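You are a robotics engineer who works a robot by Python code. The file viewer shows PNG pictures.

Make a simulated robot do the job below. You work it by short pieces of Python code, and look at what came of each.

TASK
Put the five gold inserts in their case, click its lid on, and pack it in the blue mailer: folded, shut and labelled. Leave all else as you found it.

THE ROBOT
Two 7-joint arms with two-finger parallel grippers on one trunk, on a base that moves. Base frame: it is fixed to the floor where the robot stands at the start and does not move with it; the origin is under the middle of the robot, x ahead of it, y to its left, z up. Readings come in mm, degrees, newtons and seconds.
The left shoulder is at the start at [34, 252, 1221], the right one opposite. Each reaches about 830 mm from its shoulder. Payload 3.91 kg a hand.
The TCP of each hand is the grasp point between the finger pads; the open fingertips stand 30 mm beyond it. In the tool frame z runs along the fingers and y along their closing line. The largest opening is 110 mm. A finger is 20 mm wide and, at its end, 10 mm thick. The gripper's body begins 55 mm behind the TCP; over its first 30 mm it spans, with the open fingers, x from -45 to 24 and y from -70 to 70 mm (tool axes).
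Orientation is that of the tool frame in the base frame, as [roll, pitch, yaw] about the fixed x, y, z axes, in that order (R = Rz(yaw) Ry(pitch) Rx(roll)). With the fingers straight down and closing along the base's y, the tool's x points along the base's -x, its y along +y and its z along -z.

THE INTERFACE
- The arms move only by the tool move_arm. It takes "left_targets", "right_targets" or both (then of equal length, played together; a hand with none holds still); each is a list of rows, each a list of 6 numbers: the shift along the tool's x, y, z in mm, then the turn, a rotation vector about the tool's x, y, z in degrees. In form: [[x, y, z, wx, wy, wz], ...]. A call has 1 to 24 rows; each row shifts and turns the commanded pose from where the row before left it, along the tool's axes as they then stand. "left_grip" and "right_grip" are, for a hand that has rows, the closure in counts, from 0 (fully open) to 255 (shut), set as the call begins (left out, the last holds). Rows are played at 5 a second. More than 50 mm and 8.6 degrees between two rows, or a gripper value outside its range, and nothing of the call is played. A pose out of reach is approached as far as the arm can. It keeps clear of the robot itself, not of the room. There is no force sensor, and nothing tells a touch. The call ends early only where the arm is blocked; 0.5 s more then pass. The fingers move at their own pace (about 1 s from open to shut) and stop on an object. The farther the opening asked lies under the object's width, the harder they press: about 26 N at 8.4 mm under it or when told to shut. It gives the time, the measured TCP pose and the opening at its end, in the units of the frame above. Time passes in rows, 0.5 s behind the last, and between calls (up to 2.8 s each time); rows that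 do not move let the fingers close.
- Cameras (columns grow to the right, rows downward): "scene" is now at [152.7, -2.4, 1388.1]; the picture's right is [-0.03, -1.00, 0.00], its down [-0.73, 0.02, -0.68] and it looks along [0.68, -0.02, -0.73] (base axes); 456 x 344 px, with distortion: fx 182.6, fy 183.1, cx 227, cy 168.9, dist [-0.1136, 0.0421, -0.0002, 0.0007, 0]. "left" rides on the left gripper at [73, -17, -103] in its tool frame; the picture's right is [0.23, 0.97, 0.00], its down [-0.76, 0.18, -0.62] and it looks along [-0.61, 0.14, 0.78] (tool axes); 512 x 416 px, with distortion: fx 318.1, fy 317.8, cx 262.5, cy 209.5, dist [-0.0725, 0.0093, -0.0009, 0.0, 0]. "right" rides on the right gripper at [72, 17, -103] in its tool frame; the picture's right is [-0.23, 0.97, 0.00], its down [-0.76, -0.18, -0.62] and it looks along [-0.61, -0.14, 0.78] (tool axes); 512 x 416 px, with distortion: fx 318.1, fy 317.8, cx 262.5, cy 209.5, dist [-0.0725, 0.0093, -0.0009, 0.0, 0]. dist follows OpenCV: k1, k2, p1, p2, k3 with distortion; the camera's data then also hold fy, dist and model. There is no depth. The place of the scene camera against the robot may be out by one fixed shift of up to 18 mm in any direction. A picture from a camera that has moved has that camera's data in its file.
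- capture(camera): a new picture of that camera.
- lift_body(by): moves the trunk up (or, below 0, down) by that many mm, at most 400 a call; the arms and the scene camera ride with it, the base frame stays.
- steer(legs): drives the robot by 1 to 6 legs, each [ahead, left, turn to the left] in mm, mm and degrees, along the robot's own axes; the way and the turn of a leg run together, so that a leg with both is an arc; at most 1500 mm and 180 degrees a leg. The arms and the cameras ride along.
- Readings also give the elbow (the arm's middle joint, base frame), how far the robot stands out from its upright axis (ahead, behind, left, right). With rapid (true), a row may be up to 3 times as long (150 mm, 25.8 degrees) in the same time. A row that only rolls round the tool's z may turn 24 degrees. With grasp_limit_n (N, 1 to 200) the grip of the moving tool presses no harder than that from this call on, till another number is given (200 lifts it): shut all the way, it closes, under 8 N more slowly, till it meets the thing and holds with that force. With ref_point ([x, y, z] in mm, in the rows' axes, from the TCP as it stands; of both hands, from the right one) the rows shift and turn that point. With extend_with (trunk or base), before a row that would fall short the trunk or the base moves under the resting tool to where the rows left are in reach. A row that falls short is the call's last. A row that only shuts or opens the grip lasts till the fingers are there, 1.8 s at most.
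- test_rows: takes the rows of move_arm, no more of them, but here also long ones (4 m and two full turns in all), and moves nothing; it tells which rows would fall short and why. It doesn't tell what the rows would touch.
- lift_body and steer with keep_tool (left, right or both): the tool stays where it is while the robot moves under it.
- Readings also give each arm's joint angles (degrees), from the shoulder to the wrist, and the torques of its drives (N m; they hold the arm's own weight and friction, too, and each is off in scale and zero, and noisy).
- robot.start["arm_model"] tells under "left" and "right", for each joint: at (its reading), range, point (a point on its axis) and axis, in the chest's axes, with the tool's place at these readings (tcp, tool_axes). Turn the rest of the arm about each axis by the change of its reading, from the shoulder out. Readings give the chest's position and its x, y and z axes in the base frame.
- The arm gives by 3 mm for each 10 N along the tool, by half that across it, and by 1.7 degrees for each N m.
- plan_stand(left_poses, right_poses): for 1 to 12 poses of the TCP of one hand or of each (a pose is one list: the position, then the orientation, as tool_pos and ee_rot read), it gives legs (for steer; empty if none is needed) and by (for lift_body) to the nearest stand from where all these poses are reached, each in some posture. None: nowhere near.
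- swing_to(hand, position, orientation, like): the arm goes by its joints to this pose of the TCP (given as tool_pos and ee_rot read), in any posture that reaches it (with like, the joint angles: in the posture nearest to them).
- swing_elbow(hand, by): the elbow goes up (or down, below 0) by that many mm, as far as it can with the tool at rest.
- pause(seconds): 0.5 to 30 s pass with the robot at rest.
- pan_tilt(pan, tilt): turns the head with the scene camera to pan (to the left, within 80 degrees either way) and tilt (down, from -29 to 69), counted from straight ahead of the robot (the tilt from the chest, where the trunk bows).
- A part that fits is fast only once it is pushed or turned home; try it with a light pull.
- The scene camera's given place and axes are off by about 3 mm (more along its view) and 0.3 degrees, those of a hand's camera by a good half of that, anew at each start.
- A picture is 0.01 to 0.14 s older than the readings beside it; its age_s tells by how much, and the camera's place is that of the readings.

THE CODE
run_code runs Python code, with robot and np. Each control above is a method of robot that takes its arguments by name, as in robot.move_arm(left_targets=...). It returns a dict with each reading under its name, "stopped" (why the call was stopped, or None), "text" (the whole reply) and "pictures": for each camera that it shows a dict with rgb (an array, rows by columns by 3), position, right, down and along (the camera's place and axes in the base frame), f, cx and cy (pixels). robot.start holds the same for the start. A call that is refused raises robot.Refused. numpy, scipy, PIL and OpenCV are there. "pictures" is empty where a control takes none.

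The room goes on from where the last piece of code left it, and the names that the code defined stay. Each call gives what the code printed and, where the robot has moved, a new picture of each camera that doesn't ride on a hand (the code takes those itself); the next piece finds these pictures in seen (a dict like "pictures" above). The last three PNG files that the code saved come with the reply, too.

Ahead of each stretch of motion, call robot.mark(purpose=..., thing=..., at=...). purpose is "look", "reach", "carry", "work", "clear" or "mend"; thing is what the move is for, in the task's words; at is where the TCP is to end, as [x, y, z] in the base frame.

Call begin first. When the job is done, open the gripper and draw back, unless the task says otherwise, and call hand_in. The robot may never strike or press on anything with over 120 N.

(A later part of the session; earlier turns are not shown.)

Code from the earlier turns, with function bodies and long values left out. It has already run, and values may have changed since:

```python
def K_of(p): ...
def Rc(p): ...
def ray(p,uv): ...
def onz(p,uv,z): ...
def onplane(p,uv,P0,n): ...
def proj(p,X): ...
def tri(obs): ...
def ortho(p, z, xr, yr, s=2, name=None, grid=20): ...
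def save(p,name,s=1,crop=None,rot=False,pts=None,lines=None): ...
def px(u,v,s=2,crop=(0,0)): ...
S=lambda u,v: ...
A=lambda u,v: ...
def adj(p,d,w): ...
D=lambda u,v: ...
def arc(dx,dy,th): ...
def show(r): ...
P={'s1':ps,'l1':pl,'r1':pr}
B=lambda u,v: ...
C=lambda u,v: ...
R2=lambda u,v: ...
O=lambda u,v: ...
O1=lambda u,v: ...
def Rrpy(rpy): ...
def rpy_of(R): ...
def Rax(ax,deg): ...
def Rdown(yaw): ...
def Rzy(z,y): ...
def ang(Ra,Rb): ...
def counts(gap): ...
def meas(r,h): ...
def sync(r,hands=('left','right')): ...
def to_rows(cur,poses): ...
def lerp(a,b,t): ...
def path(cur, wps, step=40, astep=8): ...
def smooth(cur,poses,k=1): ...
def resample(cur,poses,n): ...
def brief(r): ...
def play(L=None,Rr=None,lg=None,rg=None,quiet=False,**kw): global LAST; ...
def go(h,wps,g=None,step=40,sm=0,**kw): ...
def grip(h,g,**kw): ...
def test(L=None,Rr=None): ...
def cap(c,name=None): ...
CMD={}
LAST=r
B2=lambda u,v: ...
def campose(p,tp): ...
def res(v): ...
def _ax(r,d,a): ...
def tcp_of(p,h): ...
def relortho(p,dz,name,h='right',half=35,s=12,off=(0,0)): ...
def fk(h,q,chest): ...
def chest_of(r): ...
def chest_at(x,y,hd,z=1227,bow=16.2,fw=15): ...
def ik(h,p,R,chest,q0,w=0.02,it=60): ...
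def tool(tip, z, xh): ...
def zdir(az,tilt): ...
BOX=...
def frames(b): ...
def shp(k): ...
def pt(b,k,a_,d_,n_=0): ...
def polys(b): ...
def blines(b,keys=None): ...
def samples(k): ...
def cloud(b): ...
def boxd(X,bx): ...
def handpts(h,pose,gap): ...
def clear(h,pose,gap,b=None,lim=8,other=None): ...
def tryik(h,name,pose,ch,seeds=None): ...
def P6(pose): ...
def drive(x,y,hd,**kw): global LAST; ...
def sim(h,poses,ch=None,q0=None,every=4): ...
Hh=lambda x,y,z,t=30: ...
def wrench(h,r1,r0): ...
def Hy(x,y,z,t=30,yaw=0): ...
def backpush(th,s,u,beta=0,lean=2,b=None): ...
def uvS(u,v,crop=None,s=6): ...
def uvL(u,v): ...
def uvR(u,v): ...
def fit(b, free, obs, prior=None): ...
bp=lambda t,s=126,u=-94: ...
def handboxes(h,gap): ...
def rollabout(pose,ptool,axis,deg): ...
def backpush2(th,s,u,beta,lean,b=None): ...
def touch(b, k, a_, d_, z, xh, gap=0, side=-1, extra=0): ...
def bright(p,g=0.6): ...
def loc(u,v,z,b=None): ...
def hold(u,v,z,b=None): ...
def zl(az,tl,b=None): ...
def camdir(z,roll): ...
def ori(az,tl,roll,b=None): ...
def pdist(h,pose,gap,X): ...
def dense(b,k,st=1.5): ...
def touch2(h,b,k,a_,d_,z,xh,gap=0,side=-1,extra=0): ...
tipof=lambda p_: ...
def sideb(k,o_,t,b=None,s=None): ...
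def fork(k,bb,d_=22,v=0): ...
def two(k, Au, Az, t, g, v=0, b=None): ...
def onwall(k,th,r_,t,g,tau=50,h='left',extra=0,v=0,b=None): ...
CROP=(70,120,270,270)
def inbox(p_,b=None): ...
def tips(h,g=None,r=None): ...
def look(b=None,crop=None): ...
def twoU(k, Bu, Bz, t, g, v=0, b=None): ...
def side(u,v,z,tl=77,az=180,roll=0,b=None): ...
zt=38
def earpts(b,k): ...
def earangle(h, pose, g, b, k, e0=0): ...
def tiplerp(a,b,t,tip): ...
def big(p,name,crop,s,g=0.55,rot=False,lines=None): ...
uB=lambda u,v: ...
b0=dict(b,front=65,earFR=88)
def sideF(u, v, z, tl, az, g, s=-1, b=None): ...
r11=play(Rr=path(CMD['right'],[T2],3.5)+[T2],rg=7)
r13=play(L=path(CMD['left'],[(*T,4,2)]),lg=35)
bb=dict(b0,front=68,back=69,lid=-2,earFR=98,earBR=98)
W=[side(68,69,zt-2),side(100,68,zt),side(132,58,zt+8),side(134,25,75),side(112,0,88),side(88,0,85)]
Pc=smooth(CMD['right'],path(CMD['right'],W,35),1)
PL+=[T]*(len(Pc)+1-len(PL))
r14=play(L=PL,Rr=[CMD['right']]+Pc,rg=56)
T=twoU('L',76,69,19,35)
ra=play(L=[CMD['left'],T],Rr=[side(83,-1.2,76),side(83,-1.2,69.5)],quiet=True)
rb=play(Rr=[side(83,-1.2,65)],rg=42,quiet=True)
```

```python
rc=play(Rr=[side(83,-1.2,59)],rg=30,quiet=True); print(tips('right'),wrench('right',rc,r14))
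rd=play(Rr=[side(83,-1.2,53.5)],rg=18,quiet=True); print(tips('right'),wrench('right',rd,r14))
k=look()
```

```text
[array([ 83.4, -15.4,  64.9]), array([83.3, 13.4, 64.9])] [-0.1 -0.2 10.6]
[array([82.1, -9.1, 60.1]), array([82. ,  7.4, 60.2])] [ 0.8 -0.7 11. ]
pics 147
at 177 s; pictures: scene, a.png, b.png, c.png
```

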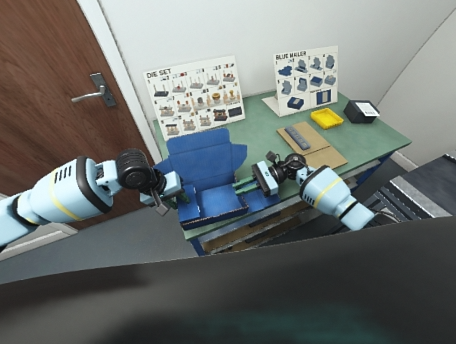

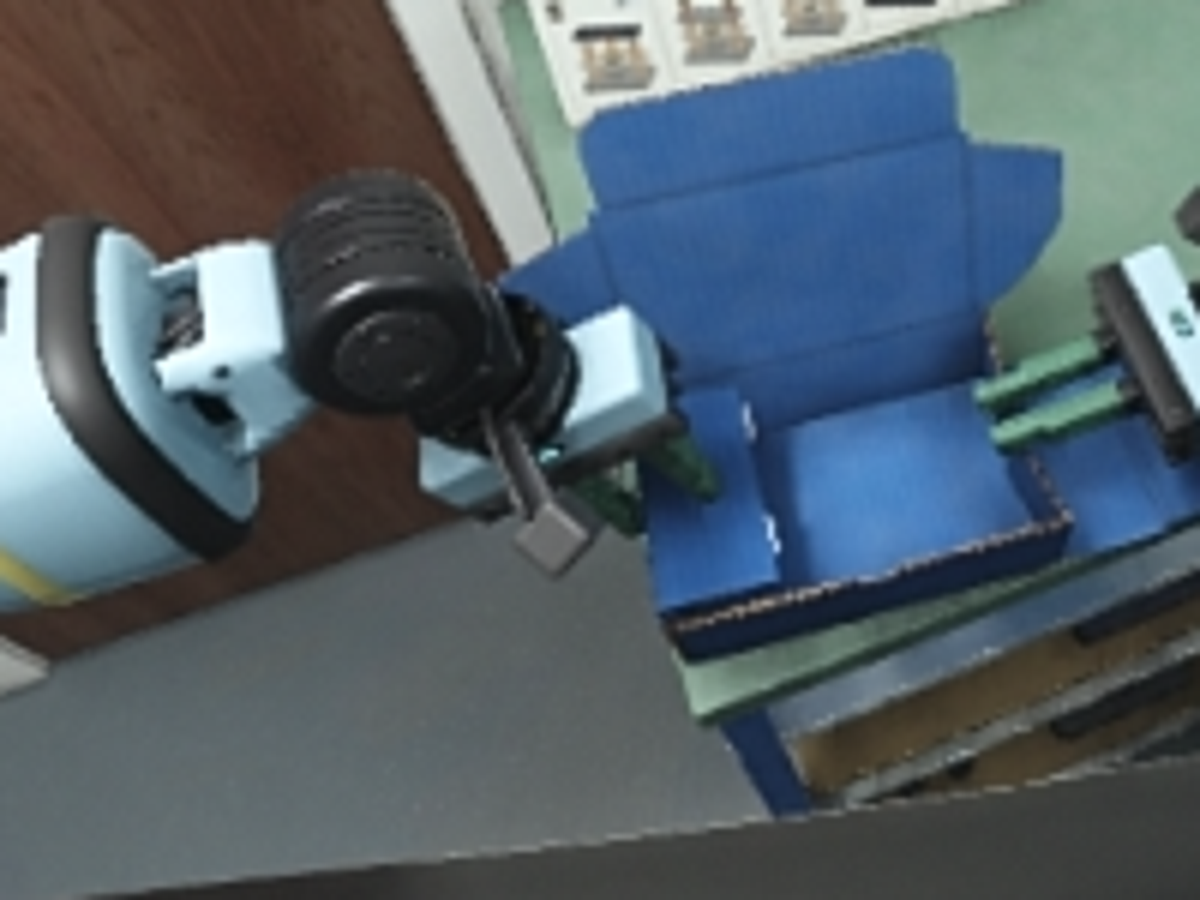

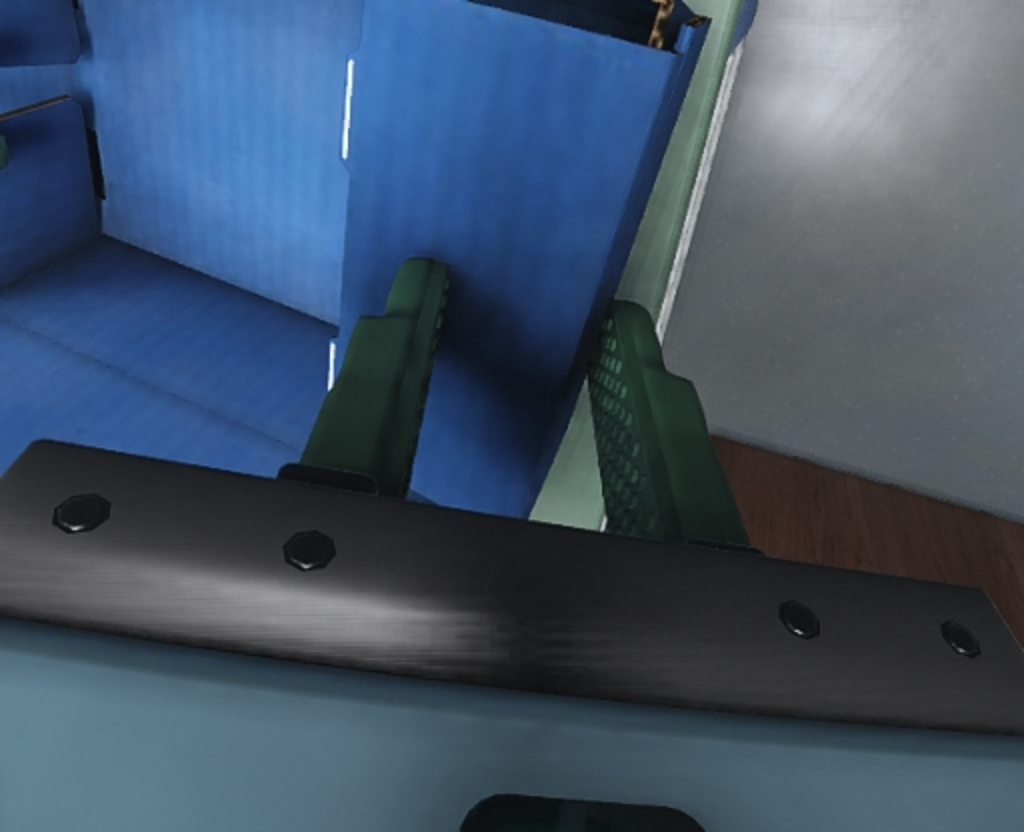

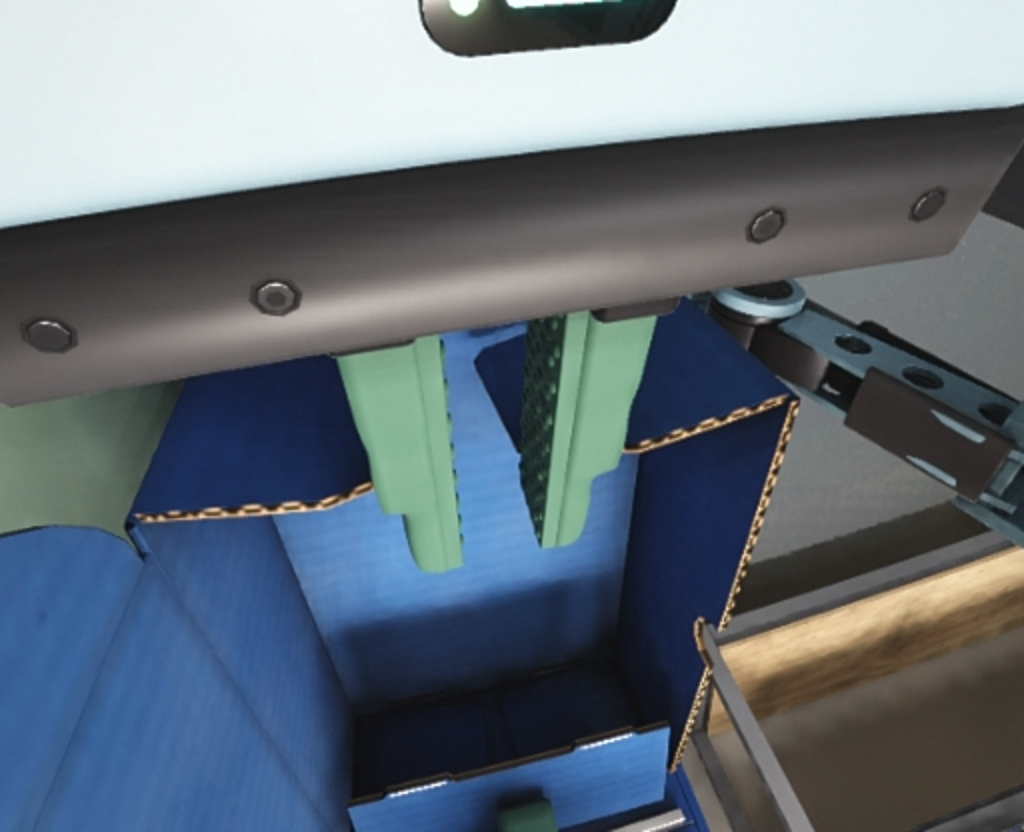

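```python
re=play(Rr=[side(83,-0.5,50)],rg=9,quiet=True); print(tips('right'),wrench('right',re,r14),tips('left'))
k=look(); big(P['r'+k],'d.png',(120,0,400,160),4.5,.5)
```

```text
[array([83.3, -3.6, 55.1]), array([83.3,  4.3, 55.1])] [ 0.6  0.  10.1] [array([-76.6,  -0.5,  68.7]), array([-110.6,   -0.4,   57.2])]
pics 150
at 177 s; pictures: scene, b.png, c.png, d.png
```

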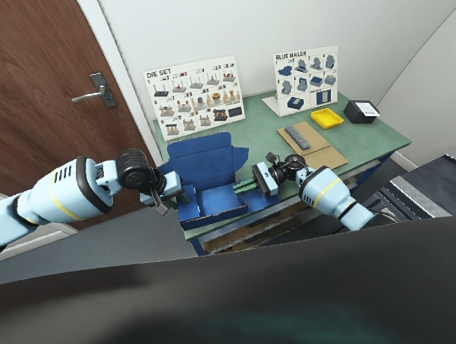

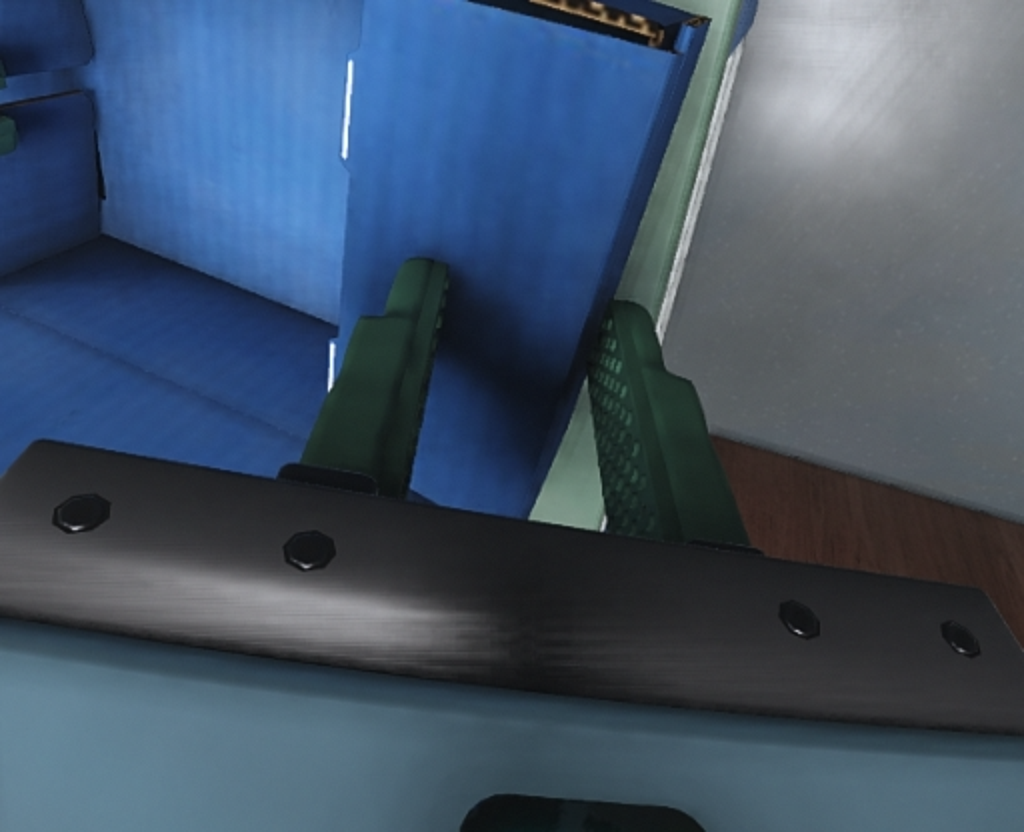

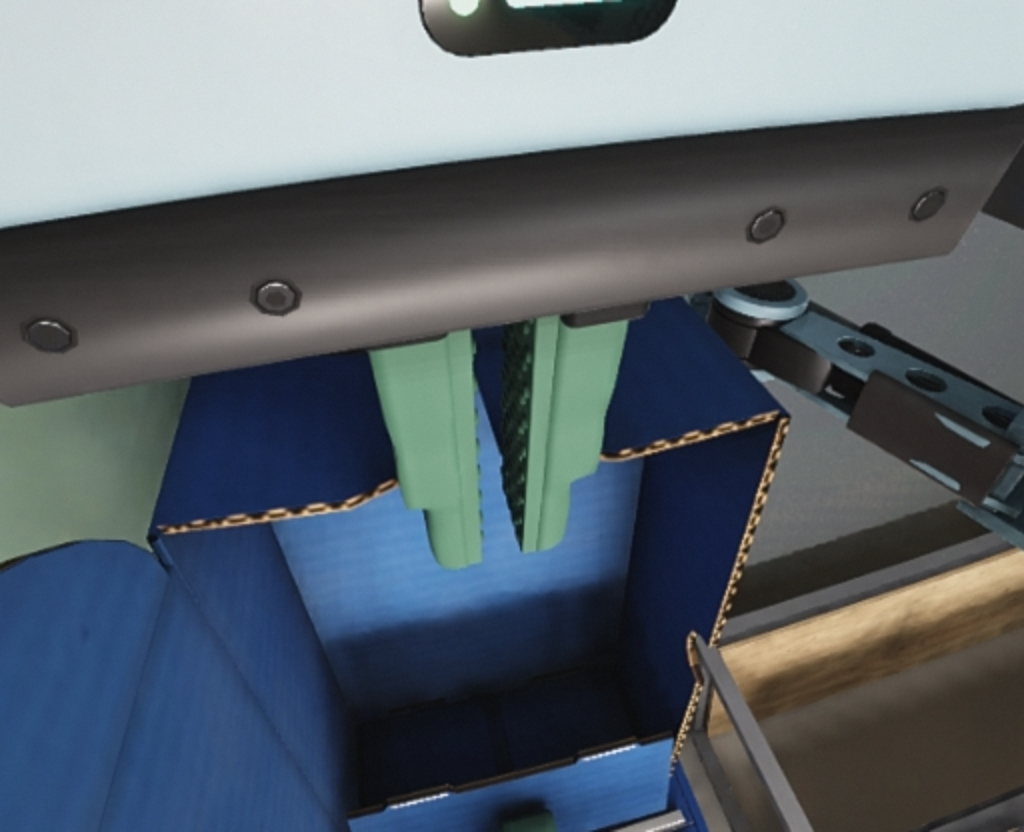

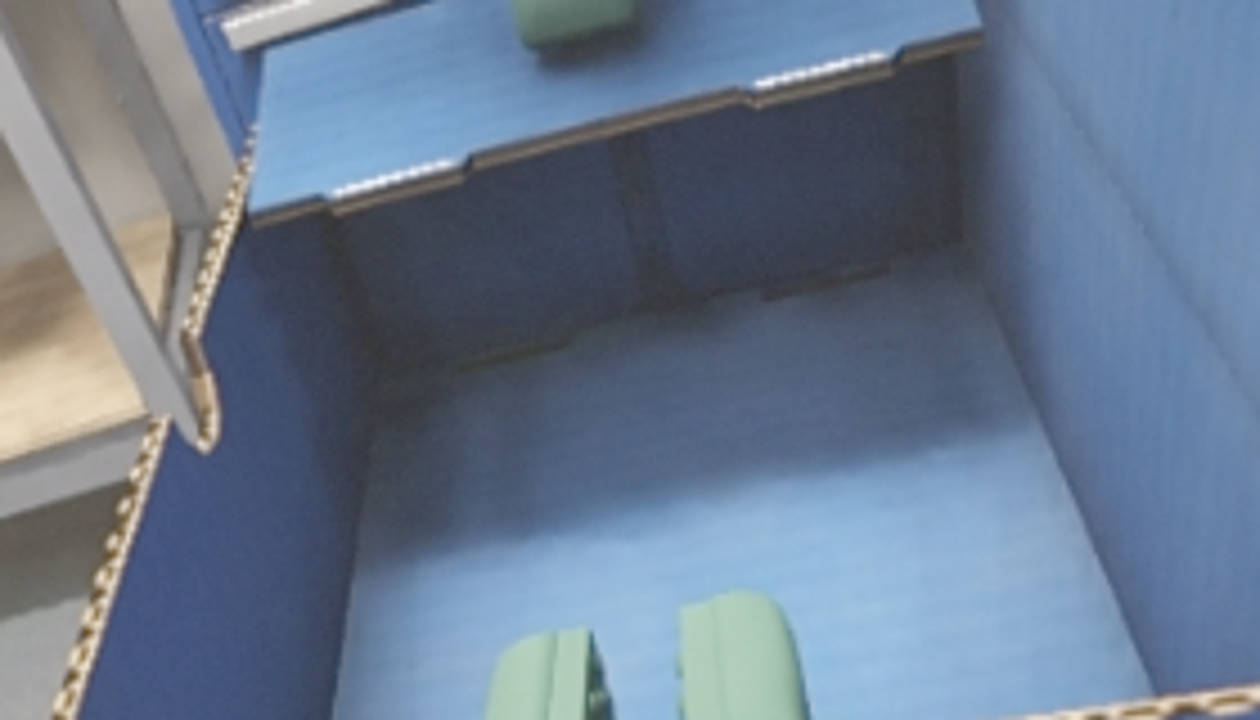

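```python
save(P['s150'],'a.png',6,CROP)
uD=lambda u,v: px(u,v,4.5,(120,0))
obs=[('l150','base',107.5,67,uvL(101,235)),('l150','oL',-68,0,uvL(710,18)),('l150','oL',-68,63.5,uvL(688,24)),
('l150','iL',-64,0,uvL(675,52)),('l150','iL',-24,64.5,uvL(345,158)),('l150','iL',-45,64.5,uvL(351,61)),('l150','iL',24,64.5,uvL(333,343)),
('r150','front',105.2,62,uvR(786,418)),('r150','back',105.2,63,uvR(152,535)),('r150','iL',-60.5,61.5,uD(252,220)),('r150','iL',60.5,61.5,uD(982,38)),('r150','base',-107.5,-67,uD(375,372)),('r150','base',-107.5,67,uD(965,240))]
b=fit(dict(b0,front=90,back=90,earFL=92,earBL=92,oL=90,sL=20,iL=70,lid=0),['x','y','yaw','front','back','oL','sL','iL'],obs,{'x':5,'y':5,'sL':20})
save(P['s150'],'b.png',6,CROP,lines=blines(b))
print([inbox(meas(LAST,'left')[0]+meas(LAST,'left')[1]@[0,s*17.7,30],b) for s in(-1,1)])
```

```text
{'x': '731.9±1.3', 'y': '-159.0±1.2', 'yaw': '-6.6±0.2', 'front': '91.1±1.2', 'back': '88.4±1.0', 'oL': '88.9±0.6', 'sL': '6.8±5.5', 'iL': '89.8±5.1'} res [0.5 0.6 0.8 0.6 0.9 0.5 2.4 0.6 1.5 0.6 0.3 1.4 1.1]
[array([-78.2,  -1.5,  68.7]), array([-111.7,   -1.6,   57.3])]
at 177 s; pictures: a.png, b.png
```

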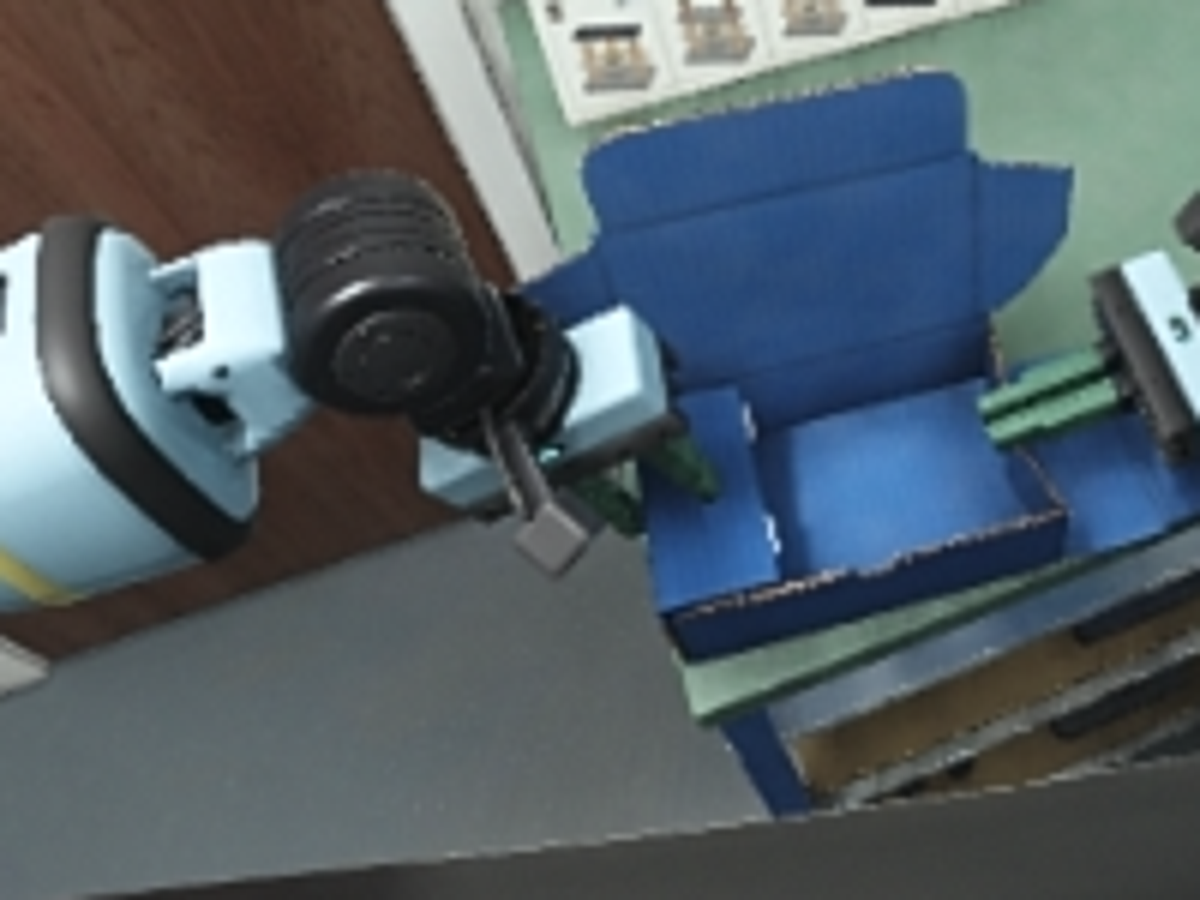

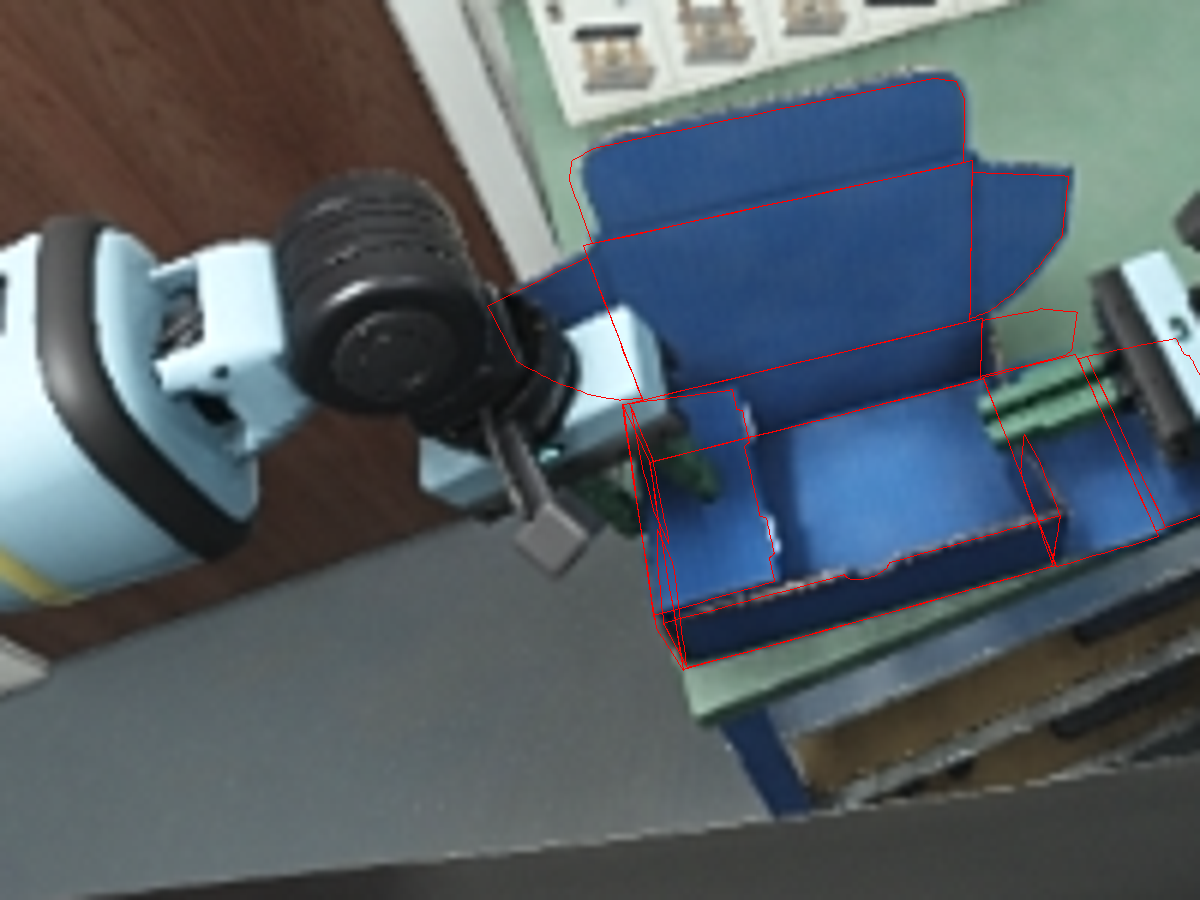

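```python
BOX.update(x=732.0,y=-159.2,yaw=-6.6,front=91,back=88.5,lid=-2,earFL=92,earBL=92,earFR=95,earBR=95)
W=[two('L',112,44,13,35),two('L',113,32,5,35),two('L',114,24,0,35)]
Pp=smooth(CMD['left'],path(CMD['left'],W,9,4),1)
for p_ in Pp[::2]: print(clear('left',p_,35,{**BOX},12,('right',meas(LAST,'right'),8)))
q=sim('left',Pp)
robot.mark(purpose='work',thing='left side wall of the blue mailer',at=[float(x) for x in Pp[-1][0]])
r15=play(L=Pp)
print(tips('left'),wrench('left',r15,re))
k=look(); big(P['r'+k],'a.png',(120,0,400,160),4.5,.5)
```

```text
['earFL:tip+ 8', 'earBL:tip+ 8']
['earFL:tip+ 9', 'earBL:tip+ 10']
['earFL:tip+ 10', 'earBL:tip+ 10']
   0 [ 76  38 -79 110  68 -74  77] el [ 275 -200 1084] 
   4 [ 80  30 -87 103  66 -83  82] el [ 323 -183 1089] 
   5 [ 81  29 -89 101  66 -84  82] el [ 333 -181 1091] 
t=178.9 stop=None
 l [ 635.9 -148.2  854.4] [-179.9    0.   -96.4] gap 35.4  err [-0.2 -0.1 -0.6] 0.2deg q=[ 79  29 -86 102  65 -86  82] tq=[14.7 -0.8  5.6  2.4 -0.1 -0.1 -0.1]
 r [ 842.  -171.7  862.4] [179.3 -77.5 174.7] gap 7.6  err [0.1 1.  4.7] 0.7deg q=[ 45  28 -39  73 -63  74 -94] tq=[ 9.5  6.1  3.5  1.8 -0.9  0.1 -0.1]
[array([-79. ,  -0.1,  23.4]), array([-114.4,   -0.2,   23.4])] [ 1.1 -1.   1.2]
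pics 153
at 179 s; pictures: scene, b.png, c.png, a.png
```

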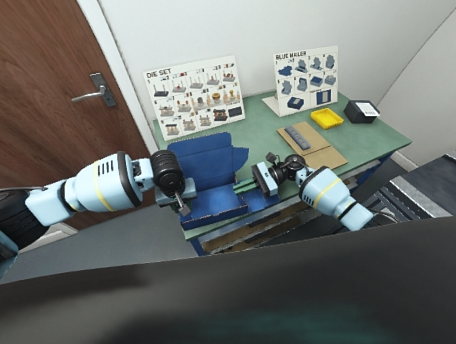

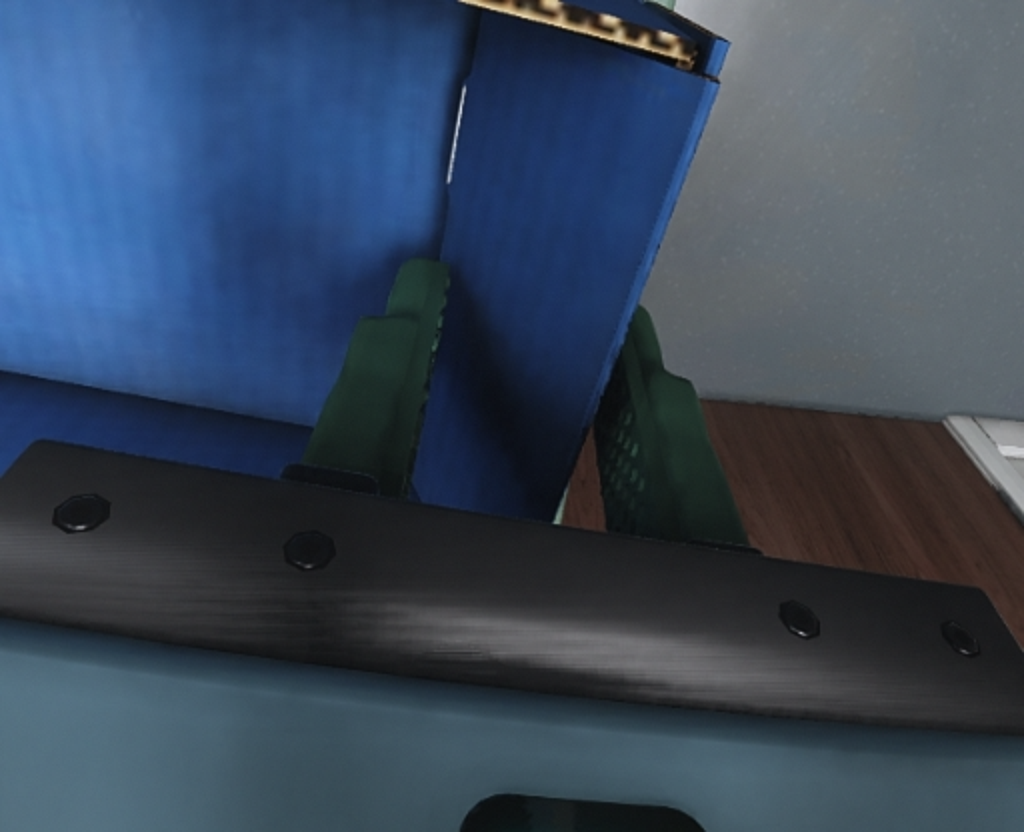

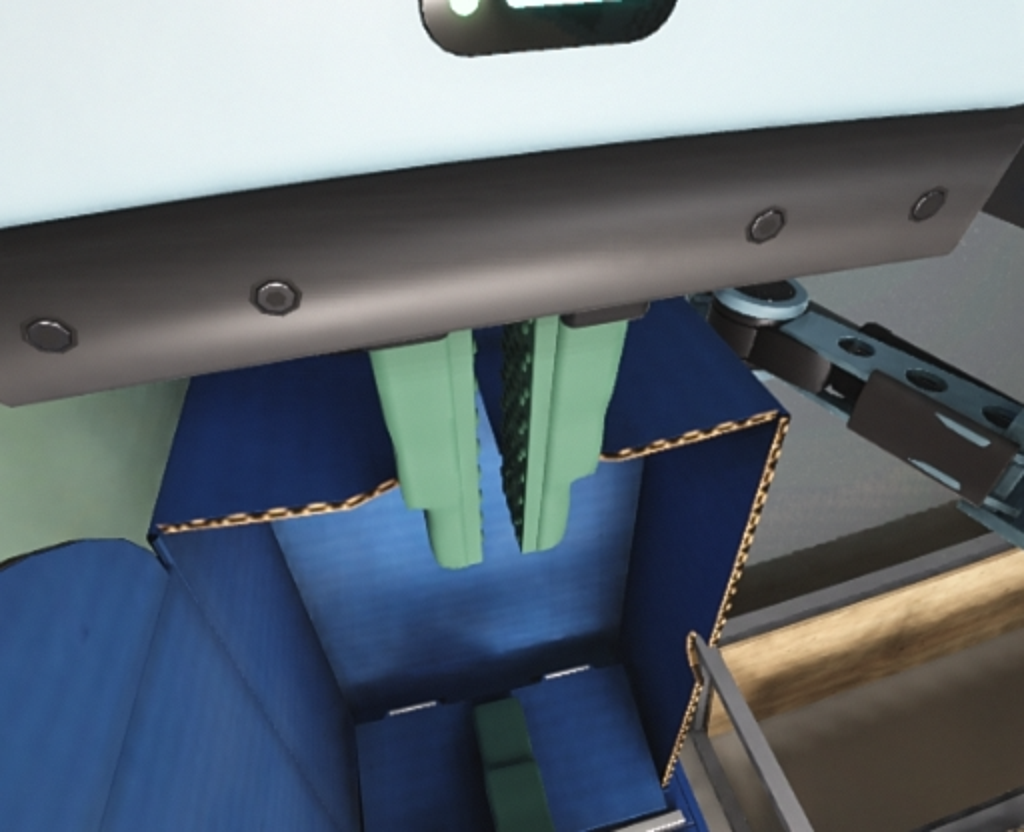

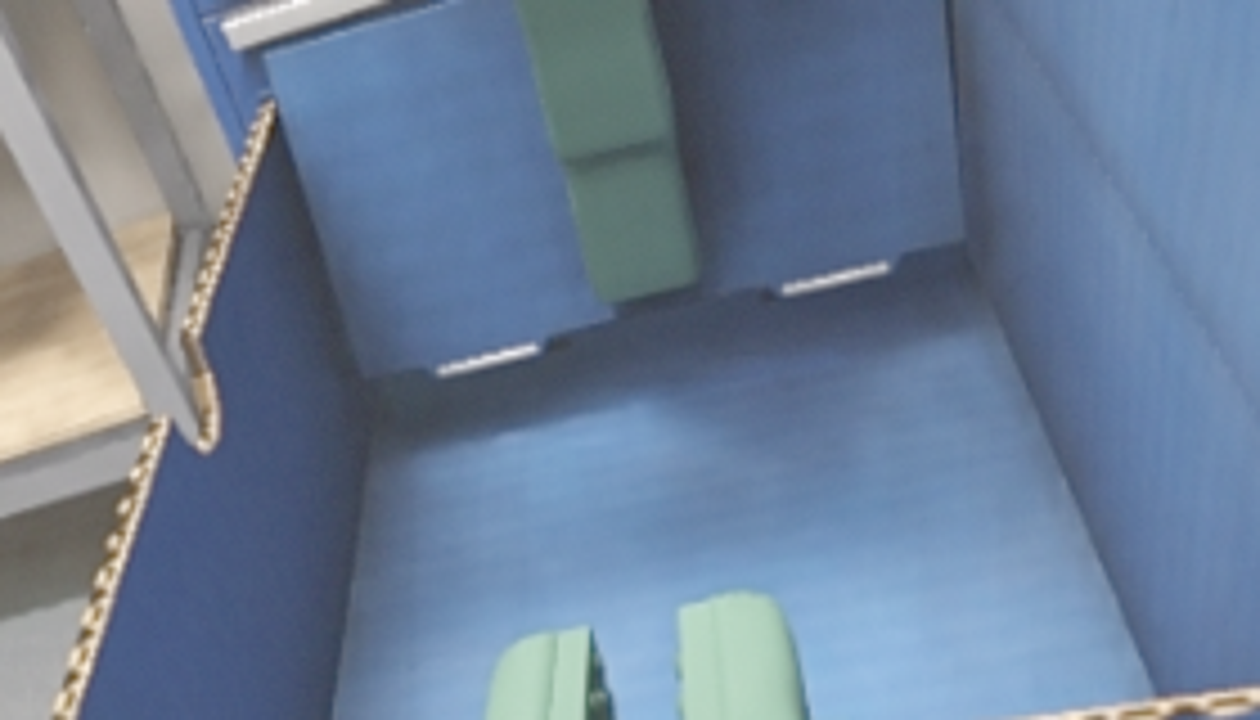

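```python
T=two('L',115,21,0,22); T2=two('L',104.6+4,12,0,8)
robot.mark(purpose='work',thing='left inner wall of the blue mailer',at=[float(x) for x in T2[0]])
play(L=[T],lg=22,quiet=True); print(tips('left'))
r16=play(L=[lerp(T,T2,.15),lerp(T,T2,.6),T2],lg=0)
print(tips('left'),wrench('left',r16,r15))
k=look(); big(P['r'+k],'a.png',(120,0,400,160),4.5,.5)
```

```text
[array([-89.7,   0.1,  22. ]), array([-113.4,    0.1,   22. ])]
t=181.0 stop=None
 l [ 624.8 -147.   848.6] [179.9   0.1 -96.6] gap 10.2  err [-3.3  0.2  5.6] 0.1deg q=[ 78  30 -86 102  64 -85  81] tq=[12.1 -3.4  3.9  1.1 -0.7  1.9 -0.2]
 r [ 842.1 -171.8  863.1] [178.8 -77.5 175. ] gap 8.9  err [0.2 0.9 5.4] 0.6deg q=[ 45  28 -39  73 -62  74 -94] tq=[ 8.4  5.   2.4  2.3 -1.1  0.3  0. ]
[array([-102.8,   -0.1,   17.6]), array([-113. ,   -0.1,   17.6])] [-8.5 -2.8 12.8]
pics 156
at 182 s; pictures: scene, b.png, c.png, a.png
```

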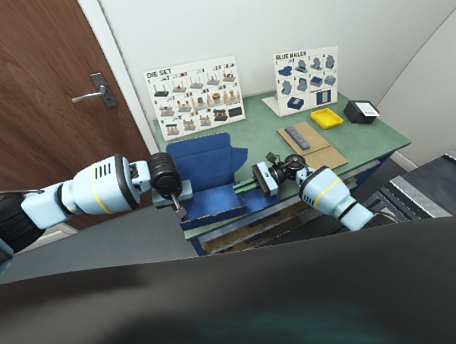

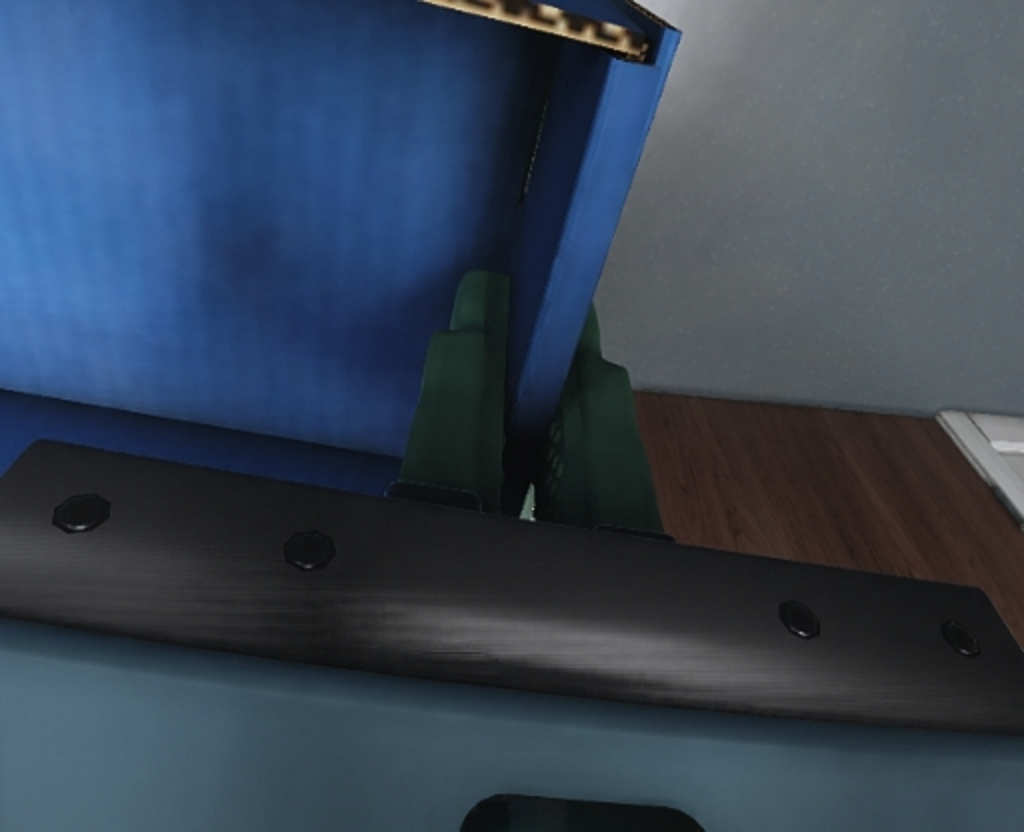

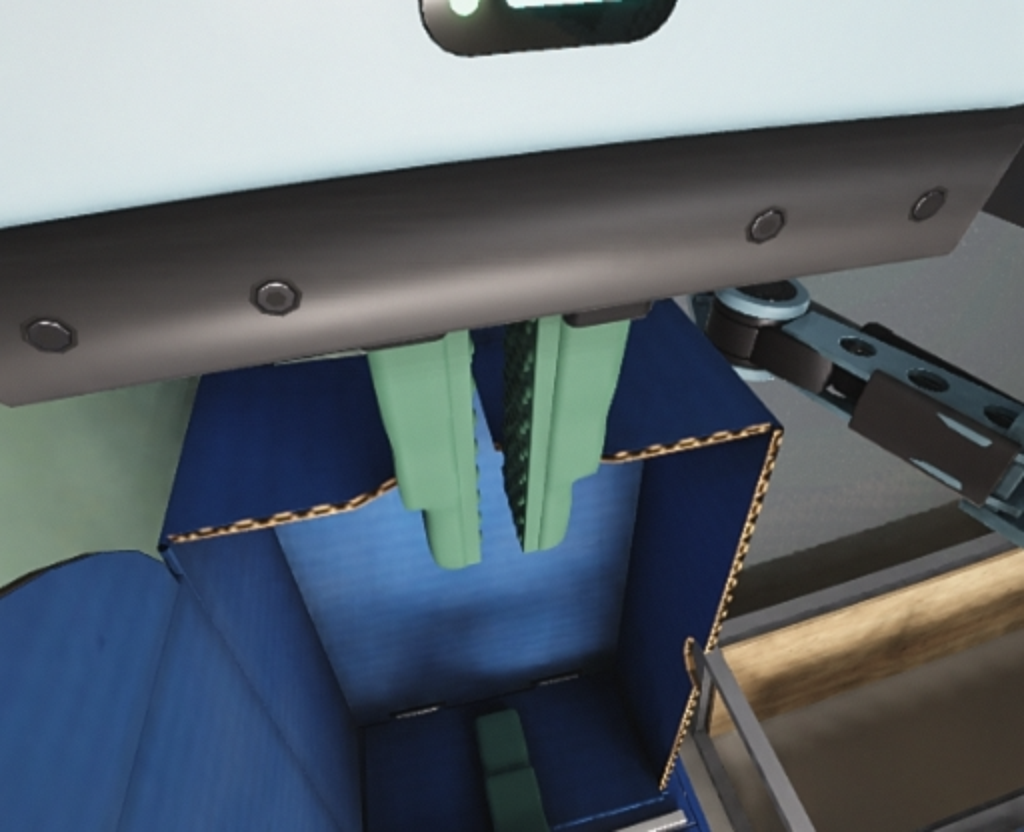

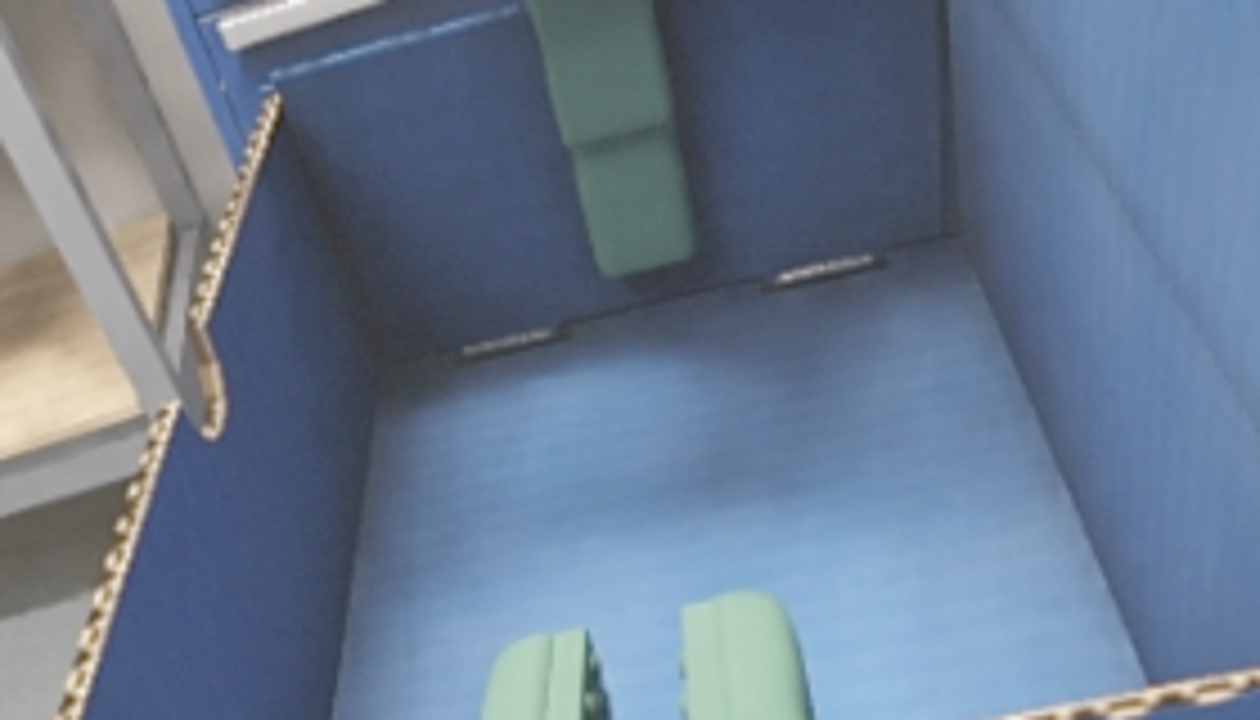

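```python
print(r16['text'])
big(P['r156'],'a.png',(200,35,340,100),9,.45)
big(P['l156'],'b.png',(230,0,370,140),7,.5)
obs=[('l156','oL',-68,63.5,uvL(677,33)),('l156','iL',-64,0,uvL(615,60)),('l156','sL',-64,0,uvL(662,65)),('l156','iL',-24,64.5,uvL(525,193)),('l156','iL',-45,64.5,uvL(546,106)),
('r156','front',105.2,62,uvR(778,430)),('r156','back',105.2,63,uvR(163,545)),('r156','iL',60.5,61.5,uD(943,238)),('r156','iL',-64,0,uD(274,80)),('r156','base',-107.5,-67,uD(378,368)),('r156','iL',-45,64.5,uD(465,355)),('r156','iL',-24,64.5,uD(552,337)),('r156','iL',45,64.5,uD(873,262)),('r156','iL',24,64.5,uD(782,281))]
b=fit(dict(BOX,oL=90,sL=80,iL=100),['x','y','yaw','front','back','oL','sL','iL'],obs,{'x':5,'y':5,'sL':30})
print(inbox(pt(b,'iL',0,64.5),b),inbox(pt(b,'iL',0,0),b))
```

```text
time_s: 181.0
left_tool_pos: [624.8, -147.0, 848.6]
left_ee_rot: [179.9, 0.1, -96.6]
left_finger_gap: 10.2
left_joint angles: [78.1, 30.0, -86.3, 101.8, 64.0, -85.1, 80.9]
left_joint torques: [12.06, -3.43, 3.94, 1.12, -0.65, 1.86, -0.17]
left_elbow: [321.3, -183.9, 1082.9]
right_tool_pos: [842.1, -171.8, 863.1]
right_ee_rot: [178.8, -77.5, 175.0]
right_finger_gap: 8.9
right_joint angles: [44.7, 27.8, -39.0, 72.7, -62.5, 74.5, -94.2]
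right_joint torques: [8.36, 5.02, 2.43, 2.3, -1.09, 0.27, 0.0]
right_elbow: [1050.4, -492.9, 965.0]
left joints allow a turn about the tool's z of: [260.0, -120.0]
trunk travel left (down, up): [-475.0, 39.0]
robot x, y, heading: [624.3, -582.6, 75.1]
stands out: [525.0, 280.0, 456.0, 469.0]
chest position: [625.1, -569.7, 1225.2]
chest axes: [[0.2527, 0.9265, -0.2788], [-0.9648, 0.2629, -0.0008], [0.0726, 0.2692, 0.9604]]
head pan, tilt: [-8.0, 51.9]
{'x': '730.5±1.8', 'y': '-158.9±1.6', 'yaw': '-7.1±0.5', 'front': '93.9±1.8', 'back': '89.2±1.8', 'oL': '88.0±1.6', 'sL': '77.7±10.7', 'iL': '102.6±9.3'} res [2.9 3.  1.4 0.2 2.3 0.3 0.3 0.2 0.7 0.4 0.7 1.3 0.8 1.8]
[-101.4   -0.     0.6] [-103.4   -0.    65.1]
at 182 s; pictures: a.png, b.png
```

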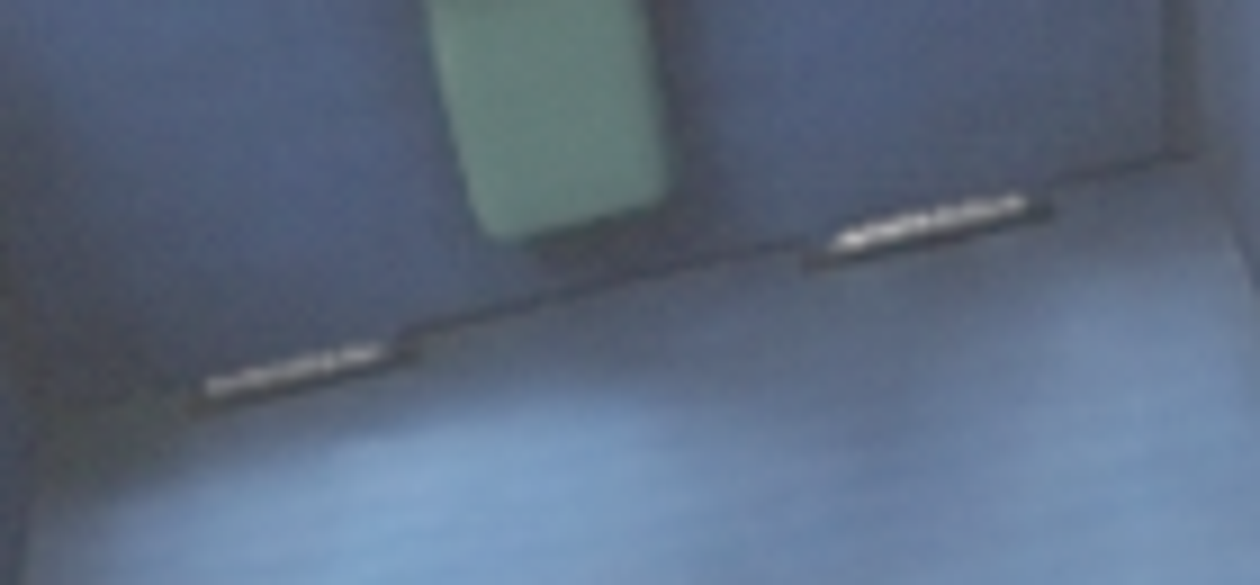

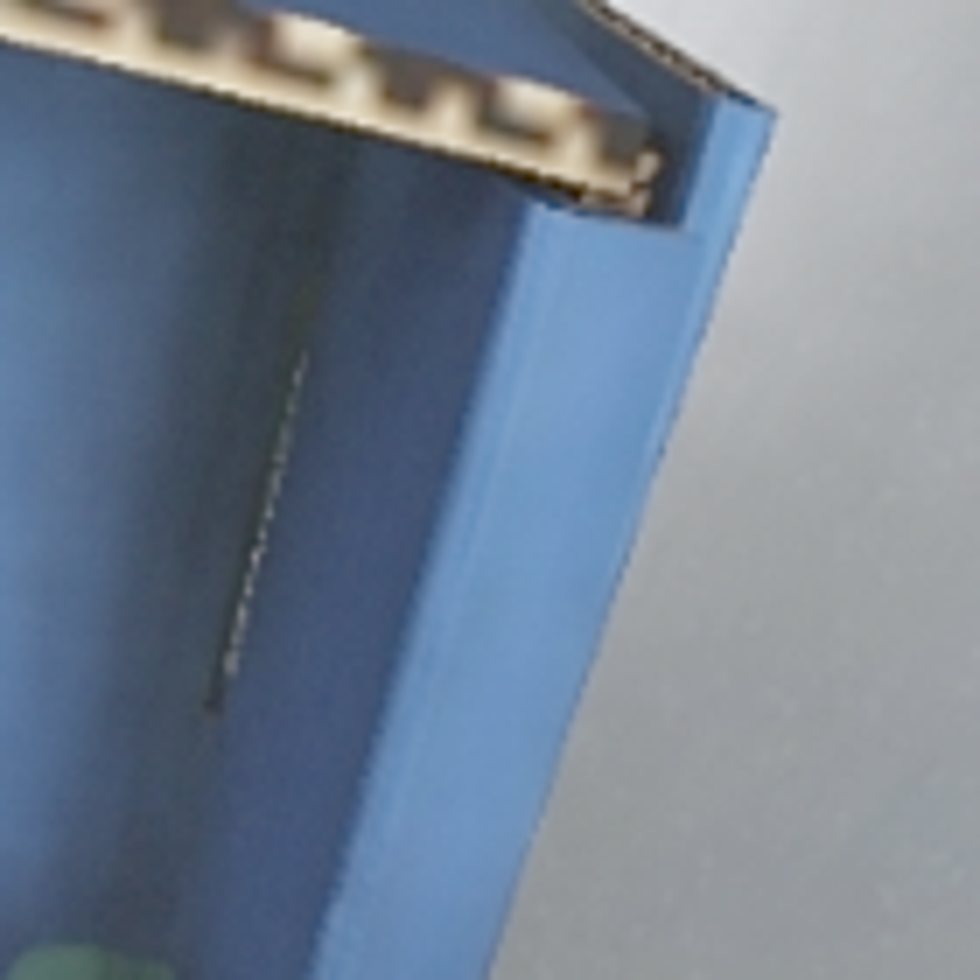

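```python
T3=two('L',106.2+4,7,0,8)
robot.mark(purpose='work',thing='left inner wall of the blue mailer',at=[float(x) for x in T3[0]])
r17=play(L=path(CMD['left'],[T3],3)); print(tips('left'),wrench('left',r17,r15))
big(cap('right','r159'),'d.png',(200,35,340,100),9,.45)
zt_=tips('left')[0][2]
T4=two('L',105.6+4,zt_+1.5,0,8)
play(L=[T4],quiet=True)
r18=grip('left',20); print(tips('left'))
k=look(); big(P['r'+k],'c.png',(200,35,340,100),9,.45)
```

```text
t=182.5 stop=None
 l [ 624.1 -147.1  847.9] [179.9   0.1 -96.7] gap 8.4  err [-2.4 -0.1  9.9] 0.2deg q=[ 78  30 -86 102  64 -85  81] tq=[ 7.2 -1.6  2.1  0.2 -0.8  1.6 -0.2]
 r [ 842.2 -171.9  863.1] [178.7 -77.4 175.1] gap 8.0  err [0.3 0.8 5.4] 0.5deg q=[ 45  28 -39  73 -63  74 -94] tq=[ 8.9  5.1  2.6  2.  -0.9  0.5 -0.1]
[array([-104.4,   -0.3,   16.9]), array([-112.8,   -0.3,   16.9])] [-7.3 -3.2 21.3]
t=184.5 stop=None
 l [ 627.6 -146.1  846.7] [179.7  -0.1 -96.6] gap 19.6  err [ 0.5  1.  -2.7] 0.3deg q=[ 78  30 -86 102  64 -85  81] tq=[15.6  0.2  6.9  3.2 -0.1 -0.2 -0.2]
 r [ 842.6 -171.7  862.7] [179.2 -77.3 174.7] gap 7.8  err [0.7 1.  5. ] 0.5deg q=[ 45  28 -39  73 -63  74 -94] tq=[ 9.5  5.1  3.4  2.  -0.9 -0.1 -0.1]
[array([-95.6,   1. ,  15.6]), array([-115.2,    1. ,   15.8])]
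pics 160
at 185 s; pictures: scene, a.png, b.png, c.png
```

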